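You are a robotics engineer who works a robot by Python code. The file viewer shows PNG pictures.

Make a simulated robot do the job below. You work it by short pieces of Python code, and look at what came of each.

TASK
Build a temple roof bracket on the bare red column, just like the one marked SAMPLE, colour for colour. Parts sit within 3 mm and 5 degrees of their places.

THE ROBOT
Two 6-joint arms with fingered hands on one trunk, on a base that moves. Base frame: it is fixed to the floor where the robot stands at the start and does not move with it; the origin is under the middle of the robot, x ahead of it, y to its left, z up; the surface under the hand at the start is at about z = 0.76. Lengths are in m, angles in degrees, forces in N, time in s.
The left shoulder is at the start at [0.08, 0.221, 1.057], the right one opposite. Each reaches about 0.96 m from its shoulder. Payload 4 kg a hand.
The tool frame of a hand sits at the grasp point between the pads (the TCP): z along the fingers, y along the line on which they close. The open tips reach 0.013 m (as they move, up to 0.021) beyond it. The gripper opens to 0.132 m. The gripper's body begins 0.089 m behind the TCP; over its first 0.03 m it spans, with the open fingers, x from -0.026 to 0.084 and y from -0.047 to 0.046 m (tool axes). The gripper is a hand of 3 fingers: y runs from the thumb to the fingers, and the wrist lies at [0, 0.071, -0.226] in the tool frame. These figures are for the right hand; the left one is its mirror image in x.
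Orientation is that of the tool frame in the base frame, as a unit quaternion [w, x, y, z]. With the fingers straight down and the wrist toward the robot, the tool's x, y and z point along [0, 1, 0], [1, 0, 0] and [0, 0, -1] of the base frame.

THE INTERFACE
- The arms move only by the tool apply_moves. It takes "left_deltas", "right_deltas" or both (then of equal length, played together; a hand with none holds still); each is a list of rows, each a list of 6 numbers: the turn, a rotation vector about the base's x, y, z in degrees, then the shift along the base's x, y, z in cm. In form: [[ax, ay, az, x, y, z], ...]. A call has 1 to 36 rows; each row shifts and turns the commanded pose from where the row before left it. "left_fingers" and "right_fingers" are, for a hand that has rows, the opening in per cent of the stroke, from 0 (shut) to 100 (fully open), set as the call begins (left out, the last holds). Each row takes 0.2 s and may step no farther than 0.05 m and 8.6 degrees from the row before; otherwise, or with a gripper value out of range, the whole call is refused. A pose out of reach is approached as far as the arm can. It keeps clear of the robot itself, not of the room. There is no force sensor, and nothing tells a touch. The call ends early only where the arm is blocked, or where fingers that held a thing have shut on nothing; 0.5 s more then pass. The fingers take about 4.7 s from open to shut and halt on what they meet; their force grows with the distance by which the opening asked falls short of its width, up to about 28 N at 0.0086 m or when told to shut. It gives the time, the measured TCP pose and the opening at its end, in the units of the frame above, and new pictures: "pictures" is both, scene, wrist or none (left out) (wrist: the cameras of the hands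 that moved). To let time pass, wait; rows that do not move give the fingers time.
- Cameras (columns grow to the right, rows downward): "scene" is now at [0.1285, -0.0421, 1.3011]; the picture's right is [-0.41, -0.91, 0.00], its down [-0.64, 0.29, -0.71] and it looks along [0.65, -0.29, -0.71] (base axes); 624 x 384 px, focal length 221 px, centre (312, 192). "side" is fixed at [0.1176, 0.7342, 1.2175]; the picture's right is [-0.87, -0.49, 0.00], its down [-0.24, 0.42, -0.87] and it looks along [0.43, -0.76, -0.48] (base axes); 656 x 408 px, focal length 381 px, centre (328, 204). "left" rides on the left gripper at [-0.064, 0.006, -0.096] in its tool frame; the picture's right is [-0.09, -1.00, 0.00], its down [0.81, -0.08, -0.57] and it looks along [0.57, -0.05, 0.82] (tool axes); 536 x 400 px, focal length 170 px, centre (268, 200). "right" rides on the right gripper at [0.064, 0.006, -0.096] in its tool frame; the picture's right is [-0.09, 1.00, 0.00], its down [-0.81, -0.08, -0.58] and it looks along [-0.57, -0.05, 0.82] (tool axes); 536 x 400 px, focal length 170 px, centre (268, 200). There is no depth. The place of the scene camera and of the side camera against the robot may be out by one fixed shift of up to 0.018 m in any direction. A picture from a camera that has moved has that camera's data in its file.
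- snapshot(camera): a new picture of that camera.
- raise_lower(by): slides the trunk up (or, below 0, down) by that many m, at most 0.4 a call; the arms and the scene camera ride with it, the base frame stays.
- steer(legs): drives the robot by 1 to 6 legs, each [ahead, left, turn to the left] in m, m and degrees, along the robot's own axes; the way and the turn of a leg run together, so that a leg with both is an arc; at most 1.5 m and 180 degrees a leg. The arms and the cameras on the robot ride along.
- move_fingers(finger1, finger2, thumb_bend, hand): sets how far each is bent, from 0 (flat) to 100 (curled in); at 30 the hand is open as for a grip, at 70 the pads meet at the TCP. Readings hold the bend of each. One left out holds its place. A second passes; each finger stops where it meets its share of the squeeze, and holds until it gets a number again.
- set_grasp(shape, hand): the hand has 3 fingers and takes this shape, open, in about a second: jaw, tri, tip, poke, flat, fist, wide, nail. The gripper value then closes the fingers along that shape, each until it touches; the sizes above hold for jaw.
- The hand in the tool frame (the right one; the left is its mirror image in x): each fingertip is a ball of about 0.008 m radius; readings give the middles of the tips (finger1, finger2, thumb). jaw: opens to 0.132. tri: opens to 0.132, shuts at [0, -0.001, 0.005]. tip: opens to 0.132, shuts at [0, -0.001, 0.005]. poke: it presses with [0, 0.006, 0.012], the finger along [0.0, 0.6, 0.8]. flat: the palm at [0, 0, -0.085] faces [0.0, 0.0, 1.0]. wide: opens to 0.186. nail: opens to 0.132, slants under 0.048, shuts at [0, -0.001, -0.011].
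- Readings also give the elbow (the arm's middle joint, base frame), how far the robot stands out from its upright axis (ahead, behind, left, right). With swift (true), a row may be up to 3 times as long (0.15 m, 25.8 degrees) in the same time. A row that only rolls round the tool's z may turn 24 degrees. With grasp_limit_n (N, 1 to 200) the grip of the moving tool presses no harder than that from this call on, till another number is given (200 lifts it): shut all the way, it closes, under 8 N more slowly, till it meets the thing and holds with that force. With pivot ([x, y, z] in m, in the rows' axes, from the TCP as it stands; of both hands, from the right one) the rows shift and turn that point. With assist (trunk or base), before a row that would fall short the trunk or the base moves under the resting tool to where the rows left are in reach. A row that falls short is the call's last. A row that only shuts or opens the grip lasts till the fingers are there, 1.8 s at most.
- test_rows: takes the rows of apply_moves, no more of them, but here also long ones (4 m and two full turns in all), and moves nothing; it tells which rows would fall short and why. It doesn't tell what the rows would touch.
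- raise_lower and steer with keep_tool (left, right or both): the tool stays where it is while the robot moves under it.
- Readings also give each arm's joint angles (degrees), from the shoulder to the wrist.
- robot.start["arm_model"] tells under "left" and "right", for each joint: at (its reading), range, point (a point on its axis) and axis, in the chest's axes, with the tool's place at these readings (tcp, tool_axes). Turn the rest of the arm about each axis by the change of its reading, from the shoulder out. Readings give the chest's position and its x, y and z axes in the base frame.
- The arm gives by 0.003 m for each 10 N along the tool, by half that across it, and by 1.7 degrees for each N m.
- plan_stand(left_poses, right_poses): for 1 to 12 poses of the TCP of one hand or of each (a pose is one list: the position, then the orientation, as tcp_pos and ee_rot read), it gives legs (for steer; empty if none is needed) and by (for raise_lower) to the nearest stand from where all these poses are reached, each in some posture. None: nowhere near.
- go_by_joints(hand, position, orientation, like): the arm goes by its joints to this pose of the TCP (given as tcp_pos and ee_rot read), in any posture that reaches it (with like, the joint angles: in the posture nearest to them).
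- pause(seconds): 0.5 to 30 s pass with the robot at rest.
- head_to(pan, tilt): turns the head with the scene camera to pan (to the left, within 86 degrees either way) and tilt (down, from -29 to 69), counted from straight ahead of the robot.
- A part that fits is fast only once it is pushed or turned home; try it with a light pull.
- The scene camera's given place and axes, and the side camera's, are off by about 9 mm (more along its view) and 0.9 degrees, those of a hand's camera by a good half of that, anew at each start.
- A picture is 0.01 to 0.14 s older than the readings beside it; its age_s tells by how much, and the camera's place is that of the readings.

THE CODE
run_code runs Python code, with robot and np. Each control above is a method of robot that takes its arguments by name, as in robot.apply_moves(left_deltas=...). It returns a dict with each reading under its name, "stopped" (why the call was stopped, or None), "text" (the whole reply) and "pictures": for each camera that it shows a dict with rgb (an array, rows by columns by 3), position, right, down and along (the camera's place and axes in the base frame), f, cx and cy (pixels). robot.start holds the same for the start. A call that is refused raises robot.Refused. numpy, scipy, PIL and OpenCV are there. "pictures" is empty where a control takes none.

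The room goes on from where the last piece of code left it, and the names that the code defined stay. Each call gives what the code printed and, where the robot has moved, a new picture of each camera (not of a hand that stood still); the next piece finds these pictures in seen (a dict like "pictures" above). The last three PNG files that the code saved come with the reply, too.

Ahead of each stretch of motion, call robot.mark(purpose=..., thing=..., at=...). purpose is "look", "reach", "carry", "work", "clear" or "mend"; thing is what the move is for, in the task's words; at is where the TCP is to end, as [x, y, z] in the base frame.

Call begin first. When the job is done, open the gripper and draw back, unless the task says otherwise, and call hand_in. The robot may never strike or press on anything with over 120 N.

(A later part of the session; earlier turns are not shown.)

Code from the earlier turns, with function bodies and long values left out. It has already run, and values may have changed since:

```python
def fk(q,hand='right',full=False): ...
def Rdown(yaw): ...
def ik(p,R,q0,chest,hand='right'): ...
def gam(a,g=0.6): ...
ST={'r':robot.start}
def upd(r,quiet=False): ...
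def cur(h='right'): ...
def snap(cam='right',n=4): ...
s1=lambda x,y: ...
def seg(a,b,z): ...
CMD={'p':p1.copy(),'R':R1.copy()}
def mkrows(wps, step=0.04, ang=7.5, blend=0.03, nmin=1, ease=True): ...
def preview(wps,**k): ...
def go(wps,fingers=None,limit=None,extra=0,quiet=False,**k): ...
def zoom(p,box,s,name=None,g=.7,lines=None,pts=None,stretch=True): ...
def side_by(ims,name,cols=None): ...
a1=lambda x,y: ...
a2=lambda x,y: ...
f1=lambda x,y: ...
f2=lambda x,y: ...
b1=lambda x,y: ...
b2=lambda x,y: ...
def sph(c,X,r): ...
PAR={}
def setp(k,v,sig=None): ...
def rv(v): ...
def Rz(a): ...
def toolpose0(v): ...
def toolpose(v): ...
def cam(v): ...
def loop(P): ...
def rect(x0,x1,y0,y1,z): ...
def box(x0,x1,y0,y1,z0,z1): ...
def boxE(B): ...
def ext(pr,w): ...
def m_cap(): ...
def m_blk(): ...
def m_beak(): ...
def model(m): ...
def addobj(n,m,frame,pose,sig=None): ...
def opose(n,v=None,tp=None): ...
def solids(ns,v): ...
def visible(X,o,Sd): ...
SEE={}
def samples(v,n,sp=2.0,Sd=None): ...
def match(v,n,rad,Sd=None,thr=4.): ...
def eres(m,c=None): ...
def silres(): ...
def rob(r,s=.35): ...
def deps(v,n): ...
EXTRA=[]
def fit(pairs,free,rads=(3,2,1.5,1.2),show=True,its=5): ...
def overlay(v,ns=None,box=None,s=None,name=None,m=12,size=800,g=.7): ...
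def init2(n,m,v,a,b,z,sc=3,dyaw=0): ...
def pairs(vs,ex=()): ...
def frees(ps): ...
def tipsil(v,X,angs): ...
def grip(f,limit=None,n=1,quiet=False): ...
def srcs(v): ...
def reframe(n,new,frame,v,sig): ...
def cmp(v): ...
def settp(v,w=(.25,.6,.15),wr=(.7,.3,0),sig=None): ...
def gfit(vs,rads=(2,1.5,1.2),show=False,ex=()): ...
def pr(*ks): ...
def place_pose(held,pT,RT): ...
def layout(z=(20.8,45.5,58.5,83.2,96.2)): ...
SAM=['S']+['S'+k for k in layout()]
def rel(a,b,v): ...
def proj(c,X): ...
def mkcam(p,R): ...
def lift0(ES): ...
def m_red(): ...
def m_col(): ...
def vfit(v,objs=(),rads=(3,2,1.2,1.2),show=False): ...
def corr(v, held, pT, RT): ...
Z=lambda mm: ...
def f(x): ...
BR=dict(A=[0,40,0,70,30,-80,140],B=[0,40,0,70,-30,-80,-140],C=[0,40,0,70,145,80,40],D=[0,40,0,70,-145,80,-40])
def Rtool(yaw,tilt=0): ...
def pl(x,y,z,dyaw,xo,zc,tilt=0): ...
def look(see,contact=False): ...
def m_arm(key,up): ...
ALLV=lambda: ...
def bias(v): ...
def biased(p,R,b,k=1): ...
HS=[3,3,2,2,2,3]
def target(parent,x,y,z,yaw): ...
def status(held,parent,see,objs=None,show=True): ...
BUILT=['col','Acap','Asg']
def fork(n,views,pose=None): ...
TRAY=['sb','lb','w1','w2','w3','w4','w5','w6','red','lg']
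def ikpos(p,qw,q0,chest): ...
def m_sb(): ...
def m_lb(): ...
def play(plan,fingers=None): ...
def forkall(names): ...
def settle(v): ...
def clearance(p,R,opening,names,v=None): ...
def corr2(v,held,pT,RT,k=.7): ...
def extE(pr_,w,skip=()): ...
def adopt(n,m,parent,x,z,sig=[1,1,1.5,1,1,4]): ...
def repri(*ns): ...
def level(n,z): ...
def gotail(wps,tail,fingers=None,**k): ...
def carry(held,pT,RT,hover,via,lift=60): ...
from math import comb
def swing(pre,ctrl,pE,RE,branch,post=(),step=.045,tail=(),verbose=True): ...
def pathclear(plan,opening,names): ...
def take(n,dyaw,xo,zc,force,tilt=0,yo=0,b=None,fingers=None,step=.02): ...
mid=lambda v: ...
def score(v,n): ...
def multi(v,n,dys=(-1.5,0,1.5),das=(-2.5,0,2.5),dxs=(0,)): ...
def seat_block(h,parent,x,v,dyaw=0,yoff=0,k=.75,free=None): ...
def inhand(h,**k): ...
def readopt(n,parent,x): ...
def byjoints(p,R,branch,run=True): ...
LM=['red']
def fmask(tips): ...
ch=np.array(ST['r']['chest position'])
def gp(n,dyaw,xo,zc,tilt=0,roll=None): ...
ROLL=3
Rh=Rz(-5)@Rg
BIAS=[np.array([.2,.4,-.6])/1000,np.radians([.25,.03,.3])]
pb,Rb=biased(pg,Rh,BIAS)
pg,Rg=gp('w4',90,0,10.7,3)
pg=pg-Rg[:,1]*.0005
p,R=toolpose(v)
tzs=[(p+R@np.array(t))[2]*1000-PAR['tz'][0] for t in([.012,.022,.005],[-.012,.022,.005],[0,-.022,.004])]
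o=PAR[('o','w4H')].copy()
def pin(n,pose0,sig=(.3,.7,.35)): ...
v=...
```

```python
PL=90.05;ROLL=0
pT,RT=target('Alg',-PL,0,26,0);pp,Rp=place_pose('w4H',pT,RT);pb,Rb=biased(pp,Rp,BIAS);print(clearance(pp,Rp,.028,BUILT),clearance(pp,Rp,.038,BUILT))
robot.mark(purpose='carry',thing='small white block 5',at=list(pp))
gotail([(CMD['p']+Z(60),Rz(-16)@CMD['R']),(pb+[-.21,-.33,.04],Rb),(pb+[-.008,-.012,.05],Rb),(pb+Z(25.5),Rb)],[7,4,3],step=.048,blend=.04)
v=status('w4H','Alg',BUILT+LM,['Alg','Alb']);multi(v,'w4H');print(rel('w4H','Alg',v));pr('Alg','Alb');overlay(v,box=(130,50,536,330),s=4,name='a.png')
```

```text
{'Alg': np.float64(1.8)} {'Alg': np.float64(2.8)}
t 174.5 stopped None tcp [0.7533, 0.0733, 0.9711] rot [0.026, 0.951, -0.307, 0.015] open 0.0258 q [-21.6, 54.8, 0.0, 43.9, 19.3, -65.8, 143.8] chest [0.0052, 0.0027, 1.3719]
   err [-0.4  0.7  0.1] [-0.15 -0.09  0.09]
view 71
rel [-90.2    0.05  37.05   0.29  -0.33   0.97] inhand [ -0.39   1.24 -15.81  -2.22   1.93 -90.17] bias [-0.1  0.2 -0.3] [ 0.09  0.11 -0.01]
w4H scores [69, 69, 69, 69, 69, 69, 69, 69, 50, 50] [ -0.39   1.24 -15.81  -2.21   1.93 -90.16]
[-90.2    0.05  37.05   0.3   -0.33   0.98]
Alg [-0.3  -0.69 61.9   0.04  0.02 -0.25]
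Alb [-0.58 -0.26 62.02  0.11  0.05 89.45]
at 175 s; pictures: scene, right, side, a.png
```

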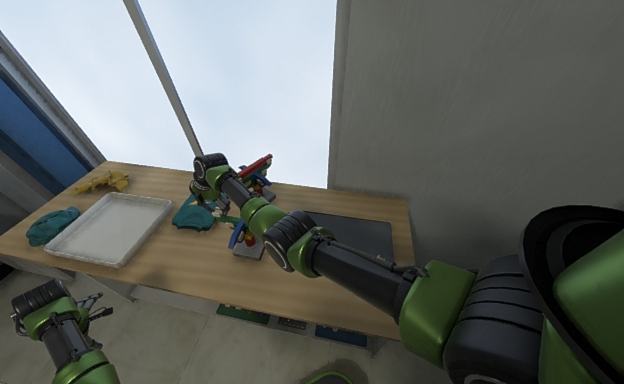

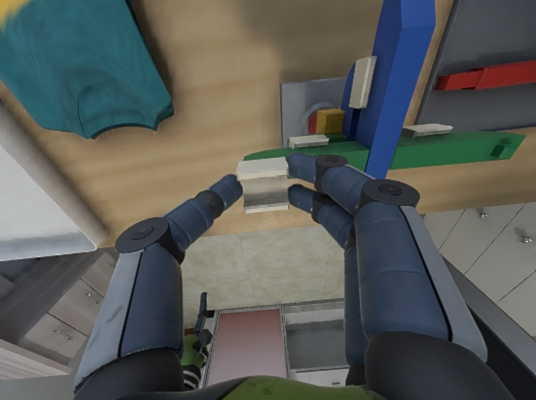

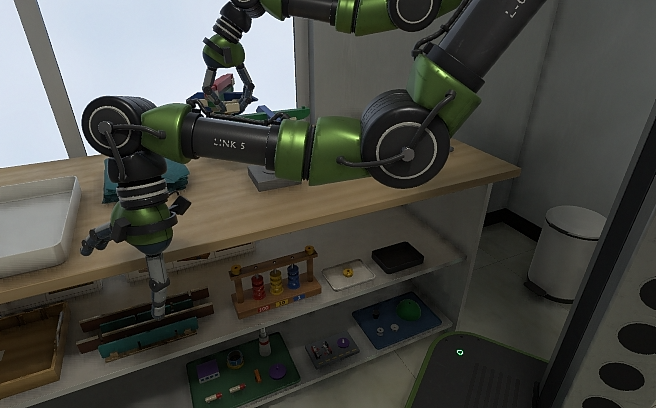

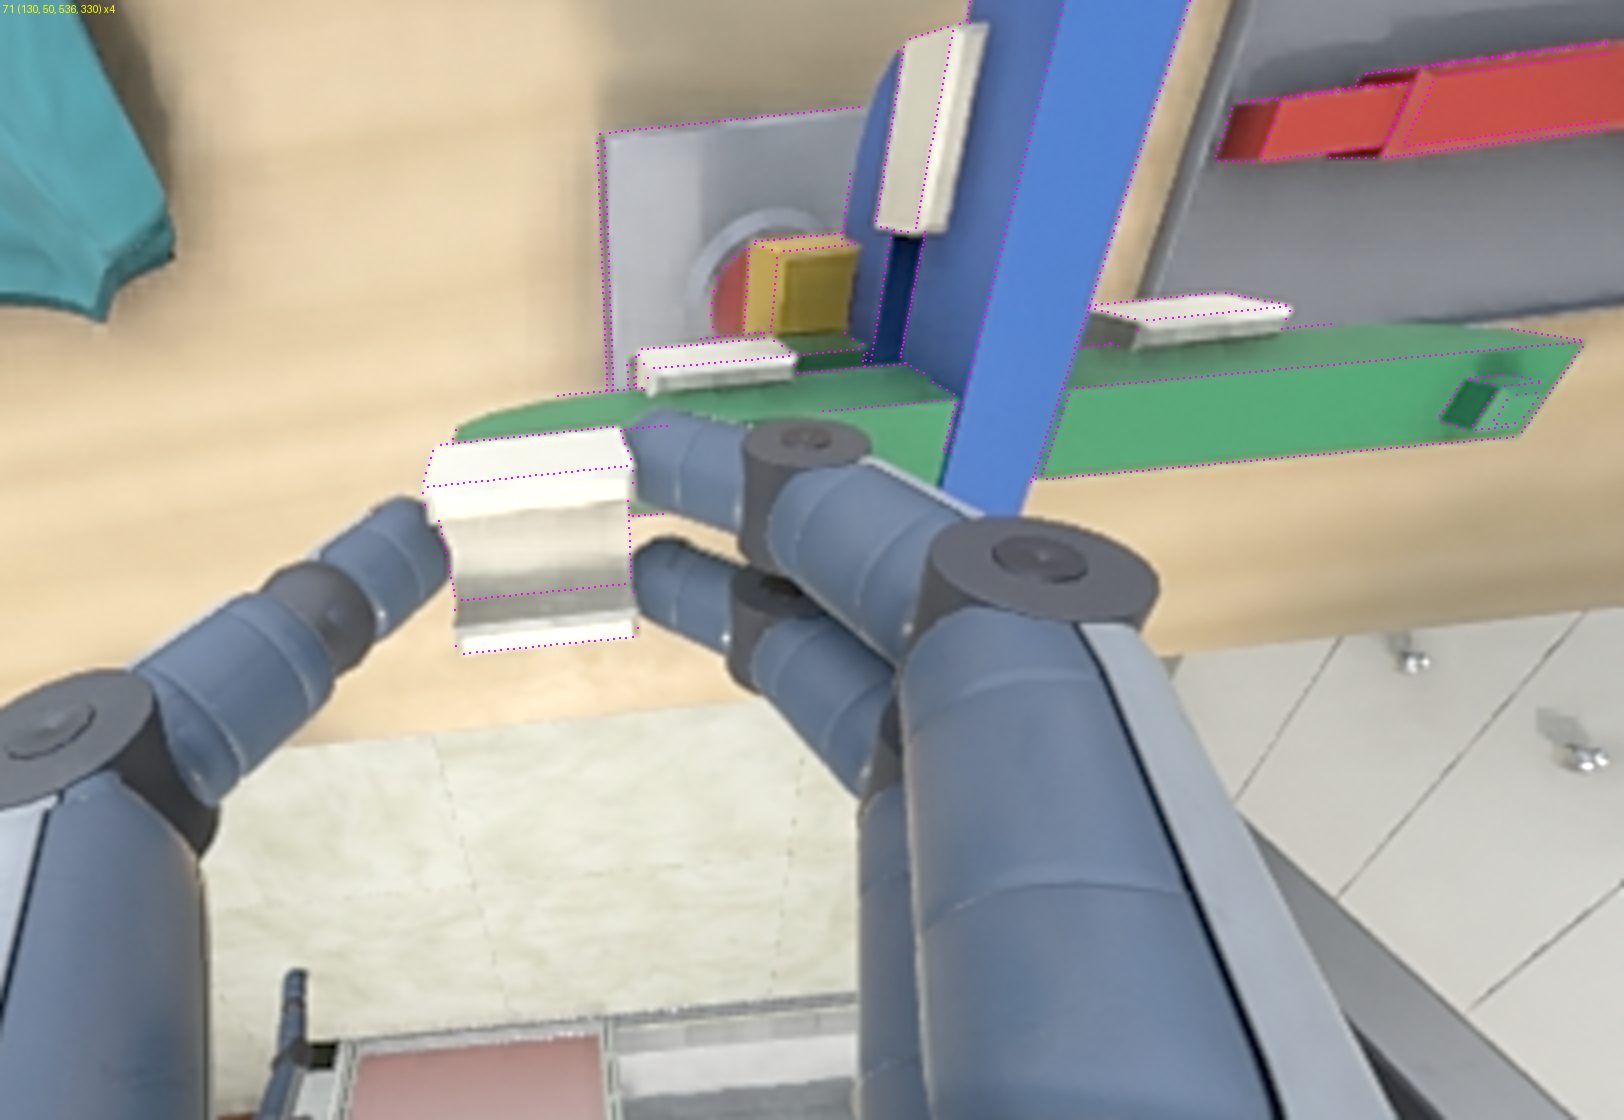

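```python
pT,RT=target('Alg',-PL,0,26,0);pp,Rp=corr2(71,'w4H',pT,RT,.7)
go([(pp+Z(8),Rp),(pp+Z(1.8),Rp)],step=.0028,ang=1.5,blend=0,ease=False)
v=status('w4H','Alg',BUILT+LM,['Alg','Alb']);pr('Alg','Alb')
overlay(v,box=(130,50,536,330),s=4,name='a.png')
```

```text
t 175.7 stopped None tcp [0.7538, 0.0735, 0.9622] rot [0.022, 0.948, -0.316, 0.01] open 0.0258 q [-21.5, 54.8, 0.0, 42.5, 19.6, -64.1, 144.4] chest [0.0052, 0.0027, 1.3719]
   err mm [0.1 1.1 0.6] deg [ 0.02  0.2  -0.03]
view 72
rel [-91.51   0.77  28.37   5.04   0.14   0.01] inhand [  0.62   1.21 -15.61   3.22   2.27 -90.24] bias [-0.3 -0.2 -0.8] [-0.06 -0.18  0.1 ]
Alg [ 0.6  -0.73 61.76  0.06  0.13 -0.33]
Alb [-0.74 -0.21 62.29  0.07 -0.05 89.54]
at 176 s; pictures: scene, right, side, a.png
```

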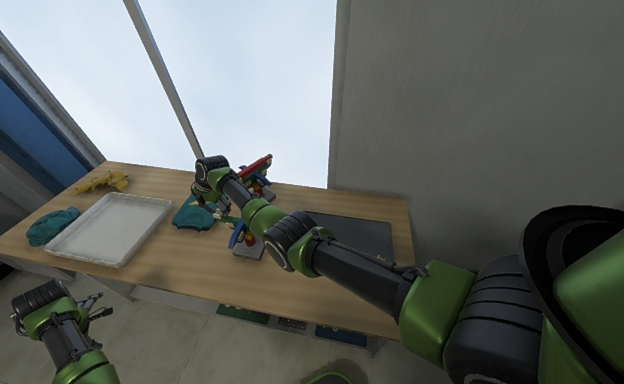

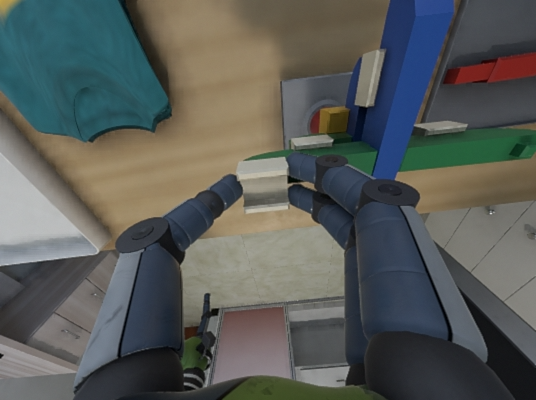

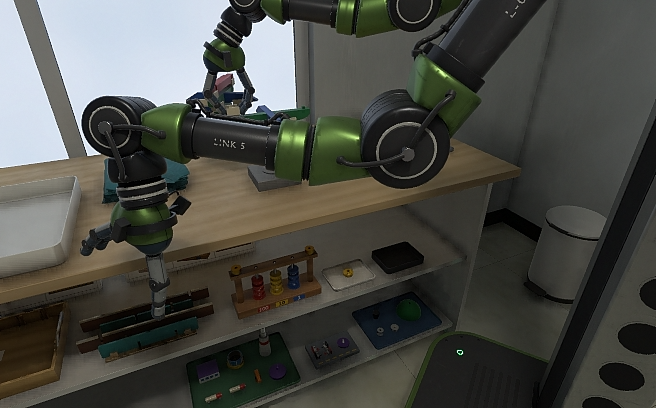

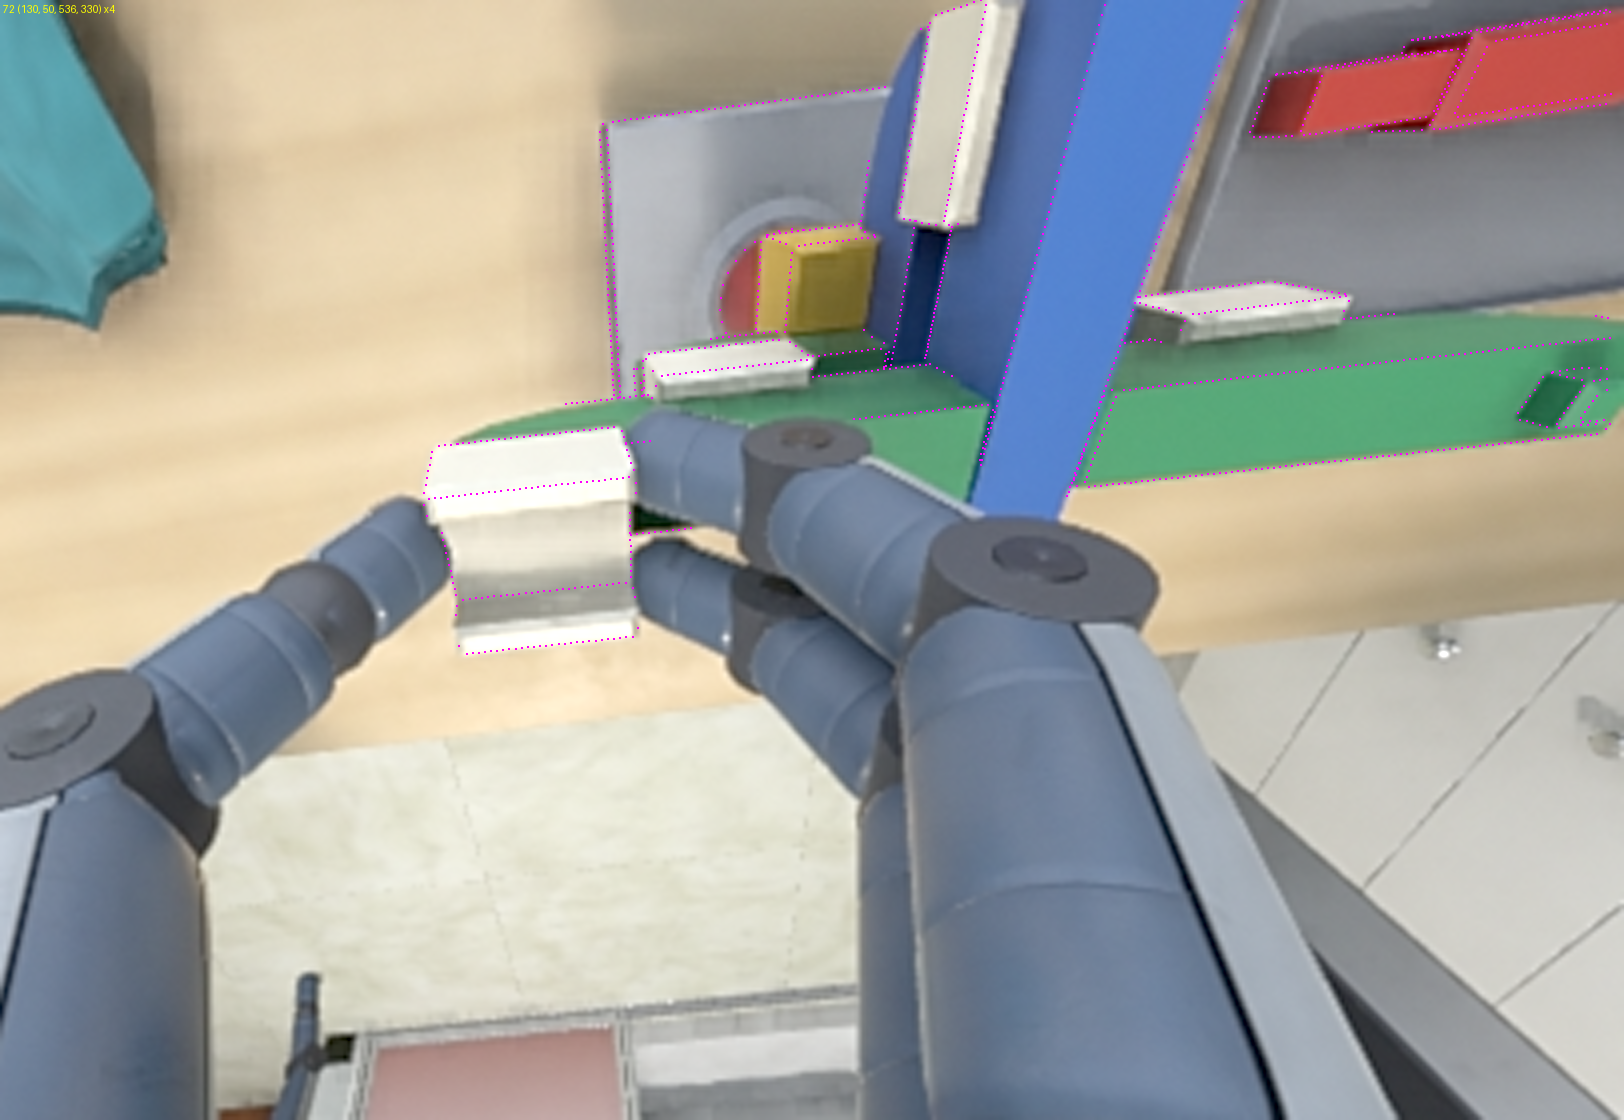

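```python
import inspect
print(CMD, BIAS)
pr('col','Acap','Alg','Alb','w4H','w5','red')
```

```text
{'p': array([0.7537, 0.0724, 0.9616]), 'R': array([[ 0.8001, -0.5998,  0.0085],
       [-0.5988, -0.7994, -0.0485],
       [ 0.0359,  0.0337, -0.9988]])} [array([ 0.0002,  0.0004, -0.0006]), array([0.0044, 0.0005, 0.0052])]
col [ 700.5     0.03  856.41   -0.      0.   -126.76]
Acap [ 0.21  0.11 -0.07  0.   -0.01 -0.2 ]
Alg [ 0.6  -0.73 61.76  0.06  0.13 -0.33]
Alb [-0.74 -0.21 62.29  0.07 -0.05 89.54]
w4H [  0.62   1.21 -15.61   3.22   2.27 -90.24]
w5 [ 413.3  -448.2     0.     -0.     -0.    -62.79]
red [ 556.29 -262.99    0.02   -0.01   -0.03 -125.31]
at 176 s; pictures: none, as the robot has not moved
```

```python
PAR[('o','Alg')][:]=[-0.4,-0.7,62,0,0,-0.3]
PAR[('o','w4H')][:]=[-0.39,1.24,-15.81,-2.21,1.93,-90.16]
print(clearance(CMD['p']-BIAS[0],CMD['R'],.038,BUILT))
print(ST['r']['text'][:600])
```

```text
{'Alg': np.float64(3.8)}
t: 175.7
left_tcp_pos: [0.598, 0.5058, 0.8259]
left_ee_rot: [0.104, 0.686, 0.685, 0.223]
left_opening: 0.132
left_shape: jaw
left_bend: [30.0, 30.0, 30.0]
left_fingertips: [[-0.012, 0.0739, 0.0054], [0.0118, 0.0744, 0.0056], [-0.0005, -0.075, 0.004]]
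left_joint angles: [27.2, 24.8, 0.0, 73.5, -14.3, -105.7, -26.8]
left_elbow: [0.2507, 0.3076, 1.0478]
right_tcp_pos: [0.7538, 0.0735, 0.9622]
right_ee_rot: [0.022, 0.948, -0.316, 0.01]
right_opening: 0.0258
right_shape: jaw
right_bend: [62.0, 62.0, 62.0]
right_fingertips: [[0.0107, 0.0214, 0.0048], [-0.0124, 0.0216, 0.0064], [0.0001, -0.0219, 0.00
at 176 s; pictures: none, as the robot has not moved
```

```python
robot.mark(purpose='clear',thing='white block on the long green arm',at=[float(x) for x in CMD['p']+Z(45)])
grip(29)
adopt('Ab6','blk','Alg',-PL,26)
v=look(BUILT+LM);vfit(v,['Ab6','Alg']);print(rel('Ab6','Alg',v));pr('Alg','Ab6')
overlay(v,box=(170,130,400,330),s=4,name='o.png')
```

```text
t 176.9 stopped None tcp [0.7537, 0.0735, 0.962] rot [0.022, 0.948, -0.316, 0.009] open 0.0372 q [-21.5, 54.8, 0.0, 42.5, 19.6, -64.1, 144.3] chest [0.0052, 0.0027, 1.3719]
   tips [[0.0125, 0.0269, 0.0057], [-0.0121, 0.0282, 0.0064], [-0.0004, -0.0295, 0.0053]] [58.0, 58.0, 59.0]
view 73
[-90.53  -0.31  25.99   0.22   0.23  -0.64]
Alg [-0.28 -0.64 61.91  0.04 -0.11 -0.19]
Ab6 [-90.86  -0.66  87.72   0.26   0.12  -0.83]
at 177 s; pictures: scene, right, side, o.png
```

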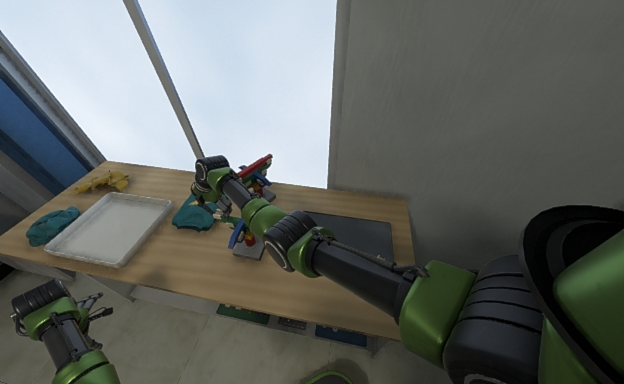

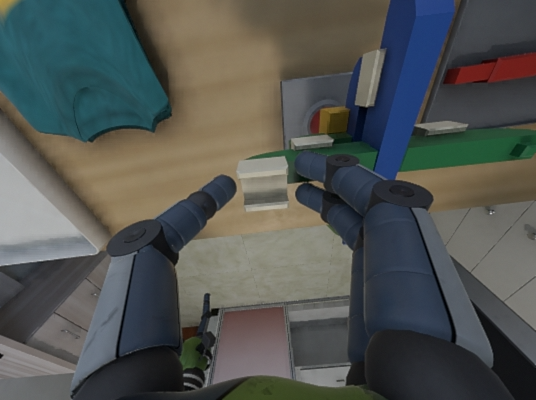

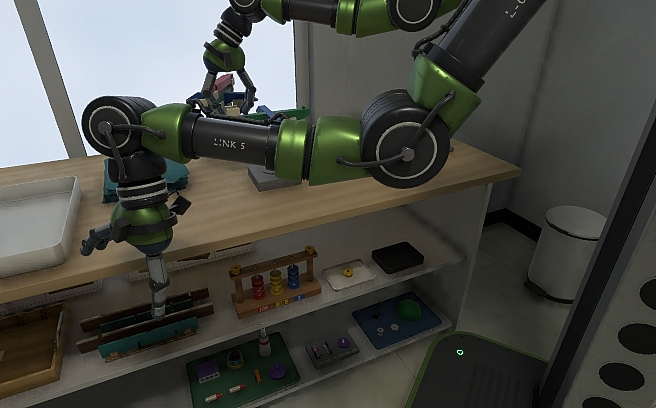

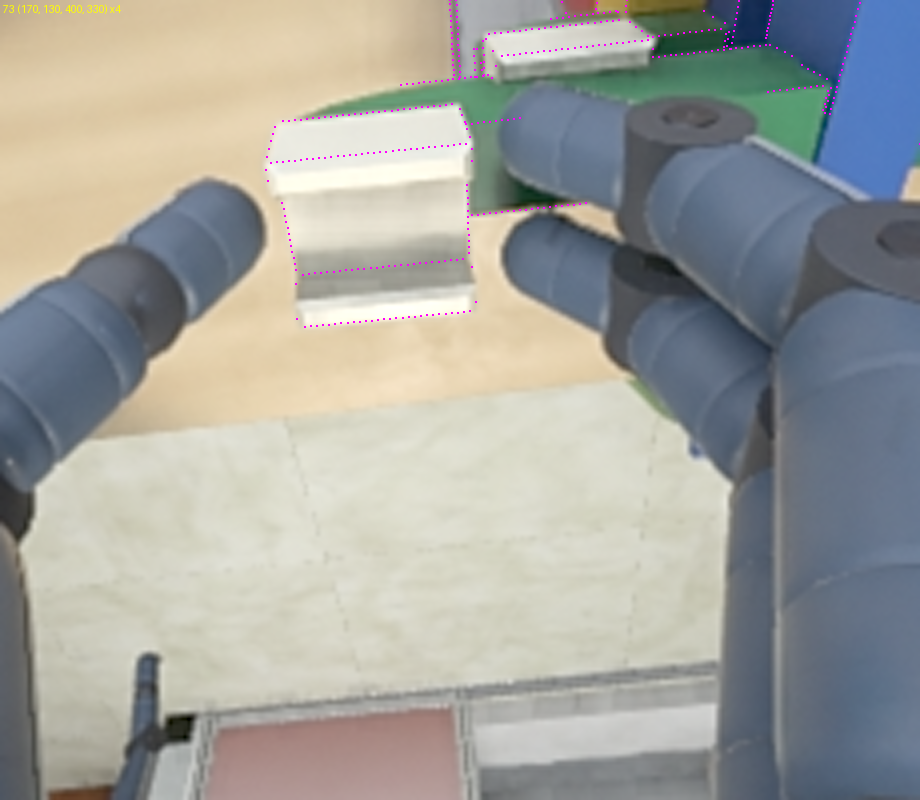

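```python
ch=np.array(ST['r']['chest position'])
for dy in (0,180,90,-90):
    pg,Rg=gp('w5',dy,0,14)
    for b in 'AC':
        q,e=ik(pg,Rg,BR[b],ch);print(dy,b,np.round(pg,3),np.round(q),round(e,1))
pT,RT=target('Alg',PL,0,26,0)
for yaw in (-126.8,53.2,-36.8,143.2):
    for b in 'AC':
        q,e=ik(pT+Z(18),Rdown(yaw),BR[b],ch);print('place',yaw,b,np.round(q),round(e,1))
for dy in (0,180):
    pg,Rg=gp('red',dy,0,14)
    for b in 'AC':
        q,e=ik(pg,Rg,BR[b],ch);print('red',dy,b,np.round(pg,3),np.round(q),round(e,1))
print([j['range'] for j in robot.start['arm_model']['right']['joints']] if 'joints' in robot.start['arm_model']['right'] else robot.start['arm_model']['right'])
```

```text
0 A [ 0.413 -0.448  0.783] [ 44.  -1.   0.  99.  38. -85. 109.] 0.0
0 C [ 0.413 -0.448  0.783] [ 15. -10.   0. 103. 164.  57. -29.] 141.4
180 A [ 0.413 -0.448  0.783] [  27.    8.    0.   88.  -36. -115.  -65.] 9.3
180 C [ 0.413 -0.448  0.783] [ 27.   8.   0.  88. 144. 115. 115.] 9.4
90 A [ 0.413 -0.448  0.783] [  37.    6.    0.   88.   19. -115.   33.] 59.2
90 C [ 0.413 -0.448  0.783] [  26.    4.    0.   87.  164.  115. -159.] 140.2
-90 A [ 0.413 -0.448  0.783] [ 48. -12.   0. 106.  17. -50. 172.] 95.1
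-90 C [ 0.413 -0.448  0.783] [ 29.  -6.   0. 105. 157.  65.  37.] 0.0
place -126.8 A [-10.  24.   0.  96.  -1. -79. 172.] 194.8
place -126.8 C [-20.  30.   0.  87. 147.  92.  49.] 0.0
place 53.2 A [ -10.   73.    0.    2.   29. -111.   48.] 40.1
place 53.2 C [-13.  72.   0.   2. 164. 115. 172.] 226.5
place -36.8 A [-10.  28.   0.  90.  26. -87. 143.] 0.0
place -36.8 C [-26.  25.   0.  92. 164.  79. -21.] 116.8
place 143.2 A [-19.  73.   0.   2. 157. 115. 143.] 33.8
place 143.2 C [-19.  73.   0.   2. 157. 115. 143.] 33.8
red 0 A [ 0.556 -0.263  0.783] [ 17.  -1.   0.  94.  17. -49. 172.] 106.4
red 0 C [ 0.556 -0.263  0.783] [  1.   5.   0.  92. 156.  65.  39.] 0.0
red 180 A [ 0.556 -0.263  0.783] [   8.   26.    0.   58.   20. -115.   33.] 39.1
red 180 C [ 0.556 -0.263  0.783] [  6.  23.   0.  63. 164. 115. 172.] 159.2
{'at': [3.52, 79.53, 0.0, 131.3, 2.39, 109.33, -1.91], 'range': [[-107.0, 107.0], [-66.0, 124.0], [0.0, 0.0], [2.0, 147.0], [-164.0, 164.0], [-115.0, 115.0], [-172.0, 172.0]], 'point': [[0.0763, -0.2213, 0.1039], [0.0766, -0.2213, 0.0003], [0.1871, -0.228, -0.0198], [0.4516, -0.2443, -0.0293], [0.4278, -0.2429, 0.084], [0.3082, -0.2357, 0.2833], [0.2635, -0.2357, 0.2295]], 'axis': [[0.0032, 0.0004, -1.0], [-0.0614, -0.9981, -0.0006], [0.0, 0.0, 0.0], [-0.0614, -0.9981, -0.0006], [-0.5143, 0.0311, 0.857], [-0.0257, -0.9995, 0.0209], [-0.6387, 0.0003, -0.7695]], 'slides': [False, False, False, False, False, False, False], 'tcp': [0.2387, -0.2356, 0.0574], 'tool_axes': [[0.0, 1.0, 0.0004], [1.0, 0.0, 0.0053], [0.0053, 0.0004, -1.0]]}
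at 177 s; pictures: none, as the robot has not moved
```

```python
pg,Rg=gp('w5',0,0,14)
robot.mark(purpose='reach',thing='last white block',at=[float(x) for x in pg])
p0=CMD['p'].copy()
pb,Rb=biased(pg,Rg,BIAS)
go([(p0+Z(60),None),(np.array([0.60,-0.16,1.02]),None),(pb+np.array([0,0,.11]),Rb),(pb+Z(35),Rb)],step=.048,blend=.04)
v=look(TRAY);vfit(v,['w5']);pr('w5','red');print(bias(v))
overlay(v,box=(150,100,400,330),s=3,name='o.png')
```

```text
t 181.9 stopped None tcp [0.4154, -0.4473, 0.8181] rot [0.0, 0.855, -0.518, 0.0] open 0.037 q [43.8, -0.4, 0.0, 104.7, 37.8, -89.5, 113.4] chest [0.0022, 0.0017, 1.371]
   err mm [1.9 0.5 0.5] deg [-0.25 -0.03  0.07]
view 74
w5 [ 413.04 -446.85   -0.     -0.      0.    -62.76]
red [ 556.29 -262.99    0.02   -0.01   -0.03 -125.31]
(array([-0.0024, -0.0007, -0.0003]), array([ 0.0025, -0.0004, -0.0018]))
at 182 s; pictures: scene, right, side, o.png
```

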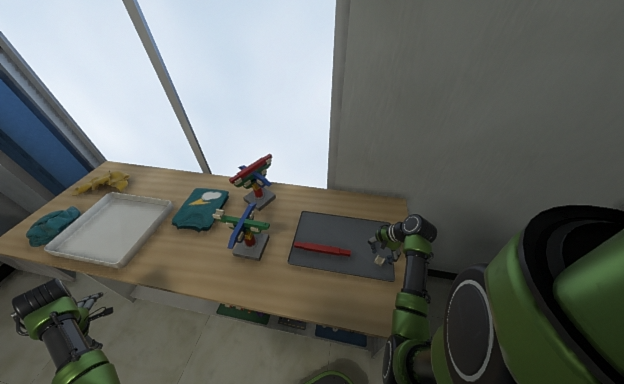

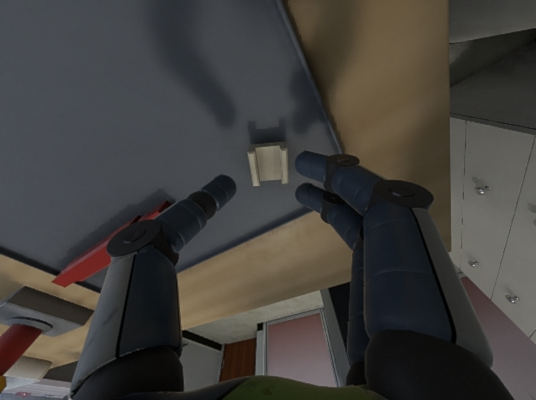

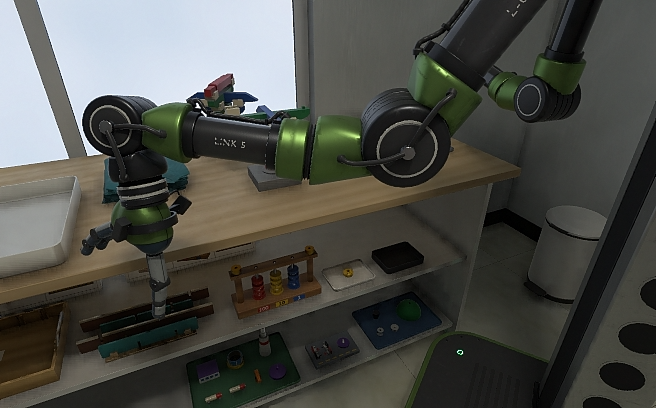

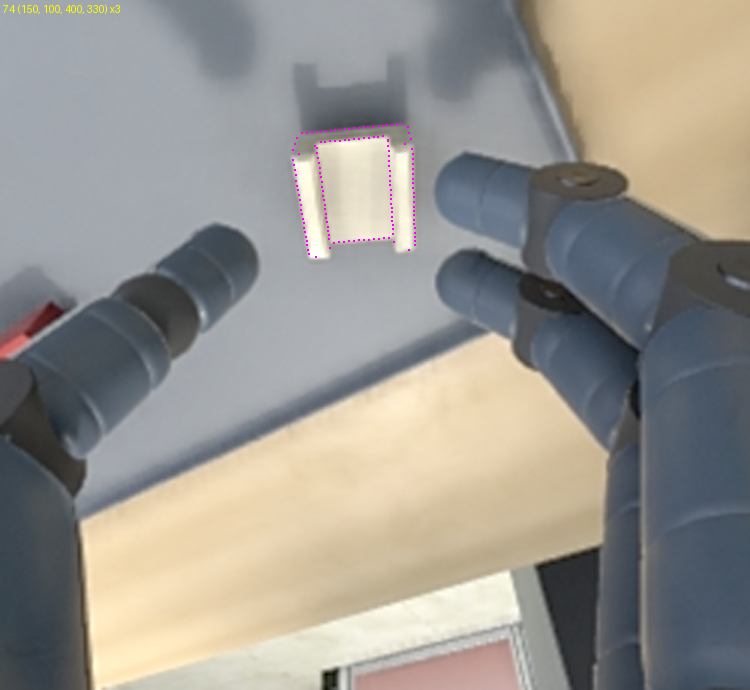

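```python
b=bias(v)
v=take('w5',0,0,14,3,b=list(b),fingers=33,step=.015)
v=inhand('w5H');pr('w5H')
overlay(v,box=(190,120,370,260),s=5,name='o.png')
```

```text
t 183.2 stopped None tcp [0.4103, -0.4471, 0.7841] rot [-0.002, 0.853, -0.521, -0.002] open 0.0417 q [44.3, -1.5, 0.0, 100.1, 37.9, -85.1, 109.9] chest [0.0021, 0.0017, 1.371]
   err mm [-0.   0.6  1.2] deg [0.17 0.1  0.04]
view 75
{'w5': 3.7}
w5H [  0.58   2.   -18.91   0.03  -0.16   0.09]
t 184.5 stopped None tcp [0.4103, -0.4471, 0.7839] rot [-0.001, 0.853, -0.521, -0.001] open 0.028 q [44.3, -1.5, 0.0, 100.1, 37.9, -85.1, 109.9] chest [0.0022, 0.0017, 1.371]
   tips [[0.0121, 0.0216, 0.005], [-0.0115, 0.0213, 0.0046], [0.0001, -0.0225, 0.004]] [62.0, 62.0, 61.0]
view 76
w5H scores [93, 93, 91, 70, 70, 70, 64, 64, 64, 27] [  0.36   0.27 -18.61   1.12   0.48   1.49]
w5H [  0.36   0.27 -18.61   1.12   0.48   1.49]
at 185 s; pictures: scene, right, side, o.png
```

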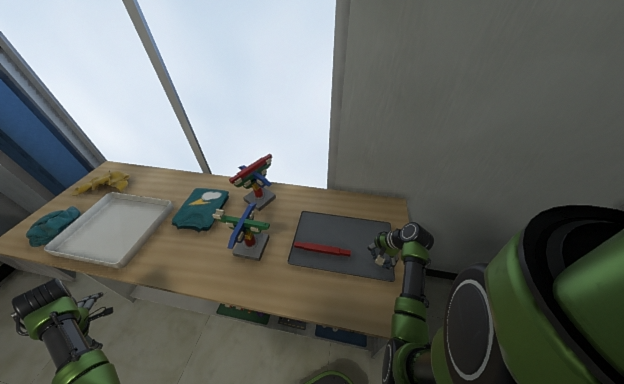

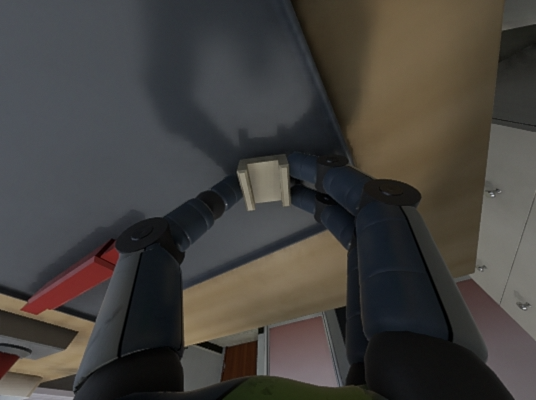

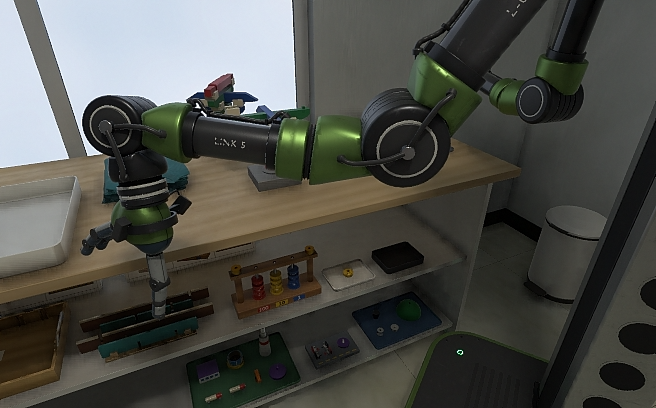

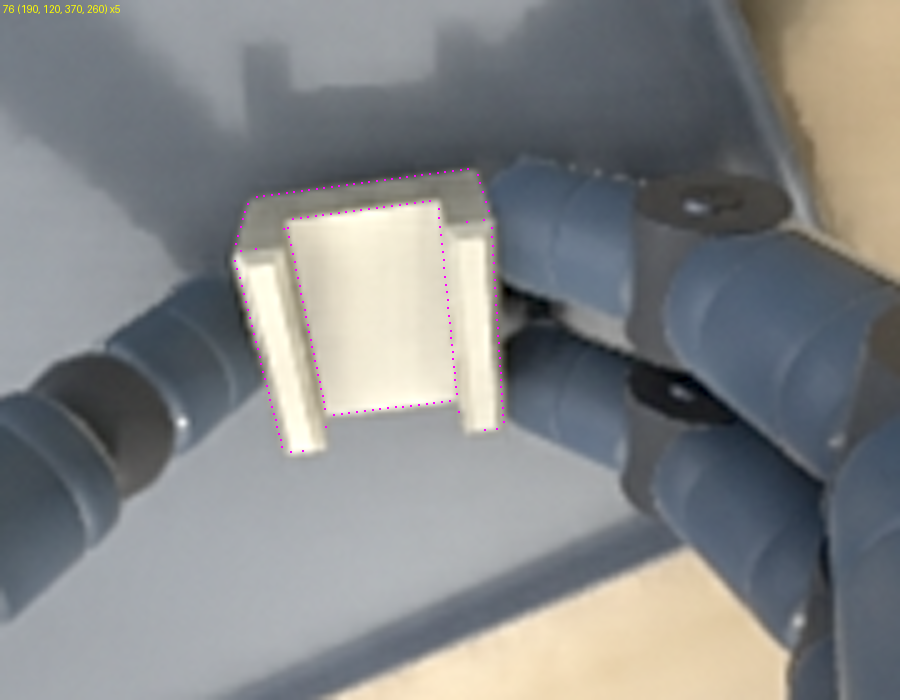

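```python
pT,RT=target('Alg',PL,0,26,0);pp,Rp=place_pose('w5H',pT,RT);print(pp)
ch=np.array(ST['r']['chest position'])
def prev(pa,Ra,pb,Rb):
    q0,e0=ik(pa,Ra,ST['r']['right_joint angles'],ch);q1,e1=ik(pb,Rb,BR['C'],ch);print(np.round(q0),round(e0,1),np.round(q1),round(e1,1))
    d=(pb-pa)/np.linalg.norm(pb-pa)
    for s in np.linspace(0,1,11):
        x,R=fk(q0+(q1-q0)*s)[:2];x=x+ch;print(np.round(x,3),round(np.linalg.norm(np.cross(x-pa,d)),3),np.round(R[:,2],2),clearance(x,R,.03,BUILT+SAM))
prev(CMD['p']+Z(70),CMD['R'],pp+Z(60),Rp)
pr(*SAM[:2])
plan=swing(Z(50),[np.array([0.50,-0.50,0.98]),np.array([0.68,-0.30,1.10])],pp+Z(55),Rp,'C',[pp+Z(26)],tail=[7,4,3])
print(pathclear(plan,.03,BUILT+SAM+['red']))
```

```text
[ 0.6464 -0.071   0.9629]
[ 44.   0.   0. 110.  38. -94. 117.] 0.0 [-20.  35.   0.  89. 147. 100.  45.] 0.0
[ 0.41  -0.448  0.853] 0.0 [ 0.  0. -1.] {}
[ 0.538 -0.439  0.906] 0.107 [ 0.4  -0.06 -0.91] {}
[ 0.639 -0.42   0.986] 0.193 [ 0.71 -0.09 -0.7 ] {}
[ 0.705 -0.403  1.07 ] 0.263 [ 0.88 -0.13 -0.46] {}
[ 0.744 -0.394  1.136] 0.314 [ 0.94 -0.21 -0.27] {}
[ 0.766 -0.388  1.168] 0.341 [ 0.92 -0.31 -0.22] {}
[ 0.778 -0.372  1.164] 0.336 [ 0.87 -0.39 -0.31] {}
[ 0.781 -0.332  1.129] 0.295 [ 0.77 -0.39 -0.51] {}
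[ 0.765 -0.262  1.081] 0.221 [ 0.6  -0.29 -0.75] {}
[ 0.721 -0.169  1.04 ] 0.12 [ 0.33 -0.13 -0.93] {}
[ 0.646 -0.071  1.023] 0.0 [-0.02  0.01 -1.  ] {}
S [ 957.57 -103.97  856.79    0.01   -0.    -62.82]
Scap [-0.13 -0.15  0.16  0.   -0.    0.  ]
ends [ 44.  -1.   0. 107.  37. -91. 115.] 0.0 [-20.  35.   0.  89. 146. 100.  46.] 0.0
[ 0.41  -0.448  0.833] [ 44.  -1.   0. 107.  37. -91. 115.] 0.0 x [ 0.45 -0.89  0.  ] z [ 0. -0. -1.] elbow [ 0.1  -0.24  1.  ] wrist [ 0.35 -0.48  1.06]
[ 0.461 -0.454  0.903] [ 46. -13.   0. 119.  56. -59. 103.] 0.0 x [ 0.15 -0.94  0.32] z [ 0.54 -0.19 -0.82] elbow [ 0.05 -0.18  1.  ] wrist [ 0.28 -0.43  1.06]
[ 0.519 -0.424  0.964] [ 34. -17.   0. 120.  74. -28.  92.] 0.0 x [-0.14 -0.94  0.31] z [ 0.77 -0.3  -0.56] elbow [ 0.02 -0.18  1.  ] wrist [ 0.3  -0.37  1.04]
[ 0.575 -0.365  1.011] [ 13. -15.   0. 119.  92.   4.  80.] 0.0 x [-0.33 -0.94  0.11] z [ 0.83 -0.34 -0.43] elbow [ 0.02 -0.21  1.  ] wrist [ 0.36 -0.28  1.05]
[ 0.62  -0.282  1.039] [ -6.  -5.   0. 119. 110.  36.  69.] 0.0 x [-0.45 -0.88 -0.15] z [ 0.79 -0.32 -0.52] elbow [ 0.09 -0.22  0.99] wrist [ 0.41 -0.19  1.1 ]
[ 0.647 -0.182  1.043] [-17.  11.   0. 115. 128.  68.  57.] 0.0 x [-0.57 -0.78 -0.27] z [ 0.6  -0.16 -0.78] elbow [ 0.19 -0.19  1.01] wrist [ 0.47 -0.1   1.18]
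[ 0.646 -0.071  1.018] [-20.  35.   0.  89. 146. 100.  46.] 0.0 x [-0.63 -0.78  0.01] z [-0.02  0.   -1.  ] elbow [ 0.31 -0.13  1.09] wrist [ 0.6  -0.03  1.24]
27 ang 8.1 every row is in reach
right fingertips at the last pose, as now bent (base frame): [[0.622, -0.067, 0.971], [0.637, -0.048, 0.971], [0.664, -0.084, 0.971]]
[99, 99, 99, 99, 99, 99, 99, 99, 99, 99, 99, 99, 99, 99, 99, 99, 99, 99, 99, 99, 99, 99, 99, 99, 99, 99, 99, 99, 99, 99, 99, 99, 99, 99, 99, 99, 99, 99, 99, 99, 99, 99, 99, 99, 99, 99, 99, 99, 99, 99, 99, 99, 19.0, 17.5]
at 185 s; pictures: scene, side
```

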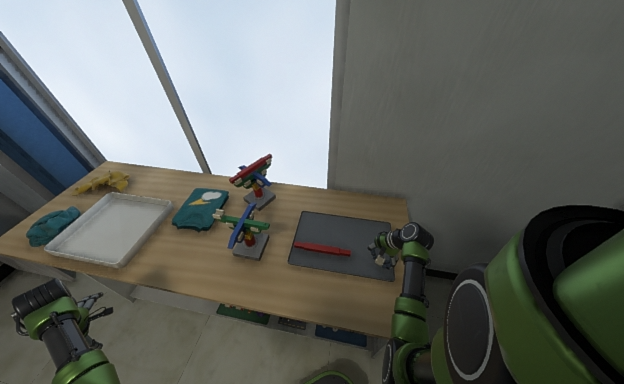

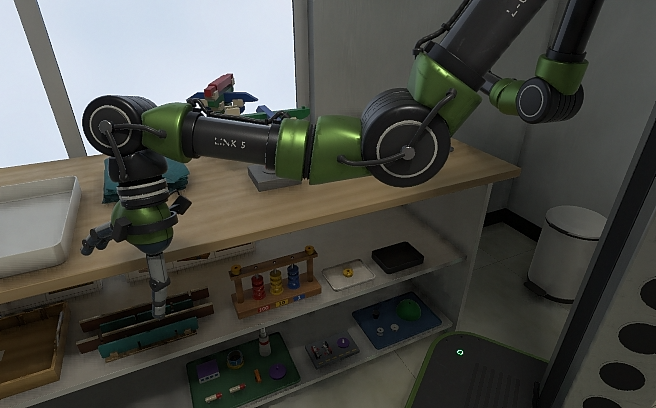

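```python
def firsthalf(pre,ctrl,pE,RE,branch,q6=-22):
    c=np.array(ST['r']['chest position']);p0=CMD['p']+pre;R0=CMD['R']
    qa,e1=ik(p0,R0,ST['r']['right_joint angles'],c);qb,e2=ik(pE,RE,BR[branch],c)
    B=np.array([p0,*ctrl,pE]);n=len(B)-1;q=qa;sE=(q6-qa[5])/(qb[5]-qa[5]);w=[(p0,None)]
    for s in np.linspace(0,sE,6)[1:]:
        p=sum(comb(n,k)*s**k*(1-s)**(n-k)*B[k] for k in range(n+1));q,e=ikpos(p,(qa+(qb-qa)*s)[4:],q,c);w.append((p,fk(q)[1]));print(np.round(p,3),np.round(q))
    d=(pE-p)/np.linalg.norm(pE-p)
    for s in np.linspace(0,1,9):
        x,R=fk(q+(qb-q)*s)[:2];x=x+c;print('  j',np.round(x,3),round(np.linalg.norm(np.cross(x-p,d)),3),clearance(x,R,.03,BUILT+SAM))
    return w
pE=pp+Z(55)
w=firsthalf(Z(50),[np.array([0.52,-0.46,0.97]),np.array([0.68,-0.28,1.08])],pE,Rp,'C')
rows,_=mkrows(w,step=.045,ang=8.2,blend=.02);print(len(rows),robot.test_rows(right_deltas=rows)['text'])
```

```text
[ 0.435 -0.447  0.862] [ 46.  -7.   0. 115.  45. -78. 110.]
[ 0.461 -0.441  0.891] [ 45. -12.   0. 118.  53. -64. 105.]
[ 0.487 -0.43   0.917] [ 42. -15.   0. 119.  61. -50. 100.]
[ 0.513 -0.414  0.942] [ 36. -17.   0. 119.  69. -36.  95.]
[ 0.538 -0.393  0.965] [ 28. -17.   0. 118.  77. -22.  90.]
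  j [ 0.538 -0.393  0.965] 0.0 {}
  j [ 0.587 -0.41   1.005] 0.065 {}
  j [ 0.626 -0.416  1.03 ] 0.111 {}
  j [ 0.659 -0.408  1.037] 0.137 {}
  j [ 0.686 -0.379  1.03 ] 0.147 {}
  j [ 0.704 -0.326  1.016] 0.14 {}
  j [ 0.706 -0.252  1.004] 0.115 {}
  j [ 0.688 -0.163  1.002] 0.069 {}
  j [ 0.646 -0.071  1.018] 0.0 {}
11 every row is in reach
right fingertips at the last pose, as now bent (base frame): [[0.528, -0.409, 0.949], [0.531, -0.386, 0.942], [0.554, -0.39, 0.98]]
at 185 s; pictures: scene, side
```

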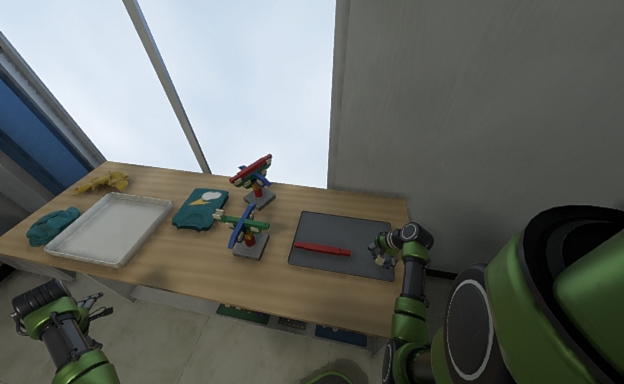

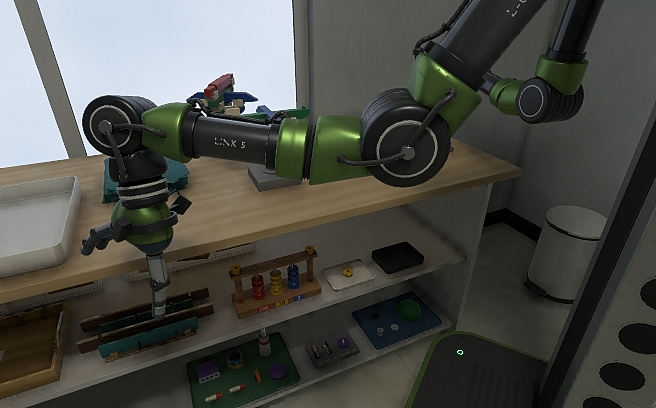

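```python
robot.mark(purpose='carry',thing='last white block, onto the long green arm',at=[float(x) for x in pp])
go(w,step=.045,ang=8.2,blend=.02)
byjoints(pE,Rp,'C')
LM=['red']+SAM
v=status('w5H','Alg',BUILT+LM)
overlay(v,box=(100,0,450,260),s=3,name='o.png')
```

```text
t 187.4 stopped None tcp [0.5376, -0.393, 0.9655] rot [-0.21, 0.624, -0.616, 0.432] open 0.0257 q [27.7, -17.9, 0.0, 119.0, 77.5, -21.9, 89.4] chest [0.0018, 0.0022, 1.371]
   err mm [-0.6 -0.3  0.8] deg [-0.26 -0.02 -0.17]
[-20.  35.   0.  89. 147. 100.  46.] 4.671922907568281e-13
[ 0.535 -0.391  0.968] 0.005
[ 0.597 -0.412  1.017] 0.081
[ 0.646 -0.412  1.037] 0.128
[ 0.684 -0.379  1.03 ] 0.145
[ 0.705 -0.304  1.011] 0.132
[ 0.696 -0.194  1.001] 0.086
[ 0.646 -0.071  1.018] 0.0
Traceback (most recent call last):
  File "code92", line 3, in <module>
    byjoints(pE,Rp,'C')
    ~~~~~~~~^^^^^^^^^^^
  File "code75", line 8, in byjoints
    r=upd(robot.go_by_joints(hand='right',position=[float(x) for x in p],orientation=[float(x) for x in R2q(R)],like=[float(x) for x in q1]))
          ~~~~~~~~~~~~~~~~~~^^^^^^^^^^^^^^^^^^^^^^^^^^^^^^^^^^^^^^^^^^^^^^^^^^^^^^^^^^^^^^^^^^^^^^^^^^^^^^^^^^^^^^^^^^^^^^^^^^^^^^^^^^^^^^^^
Refused: it found no way there; nothing moved
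at 187 s; pictures: scene, right, side
```

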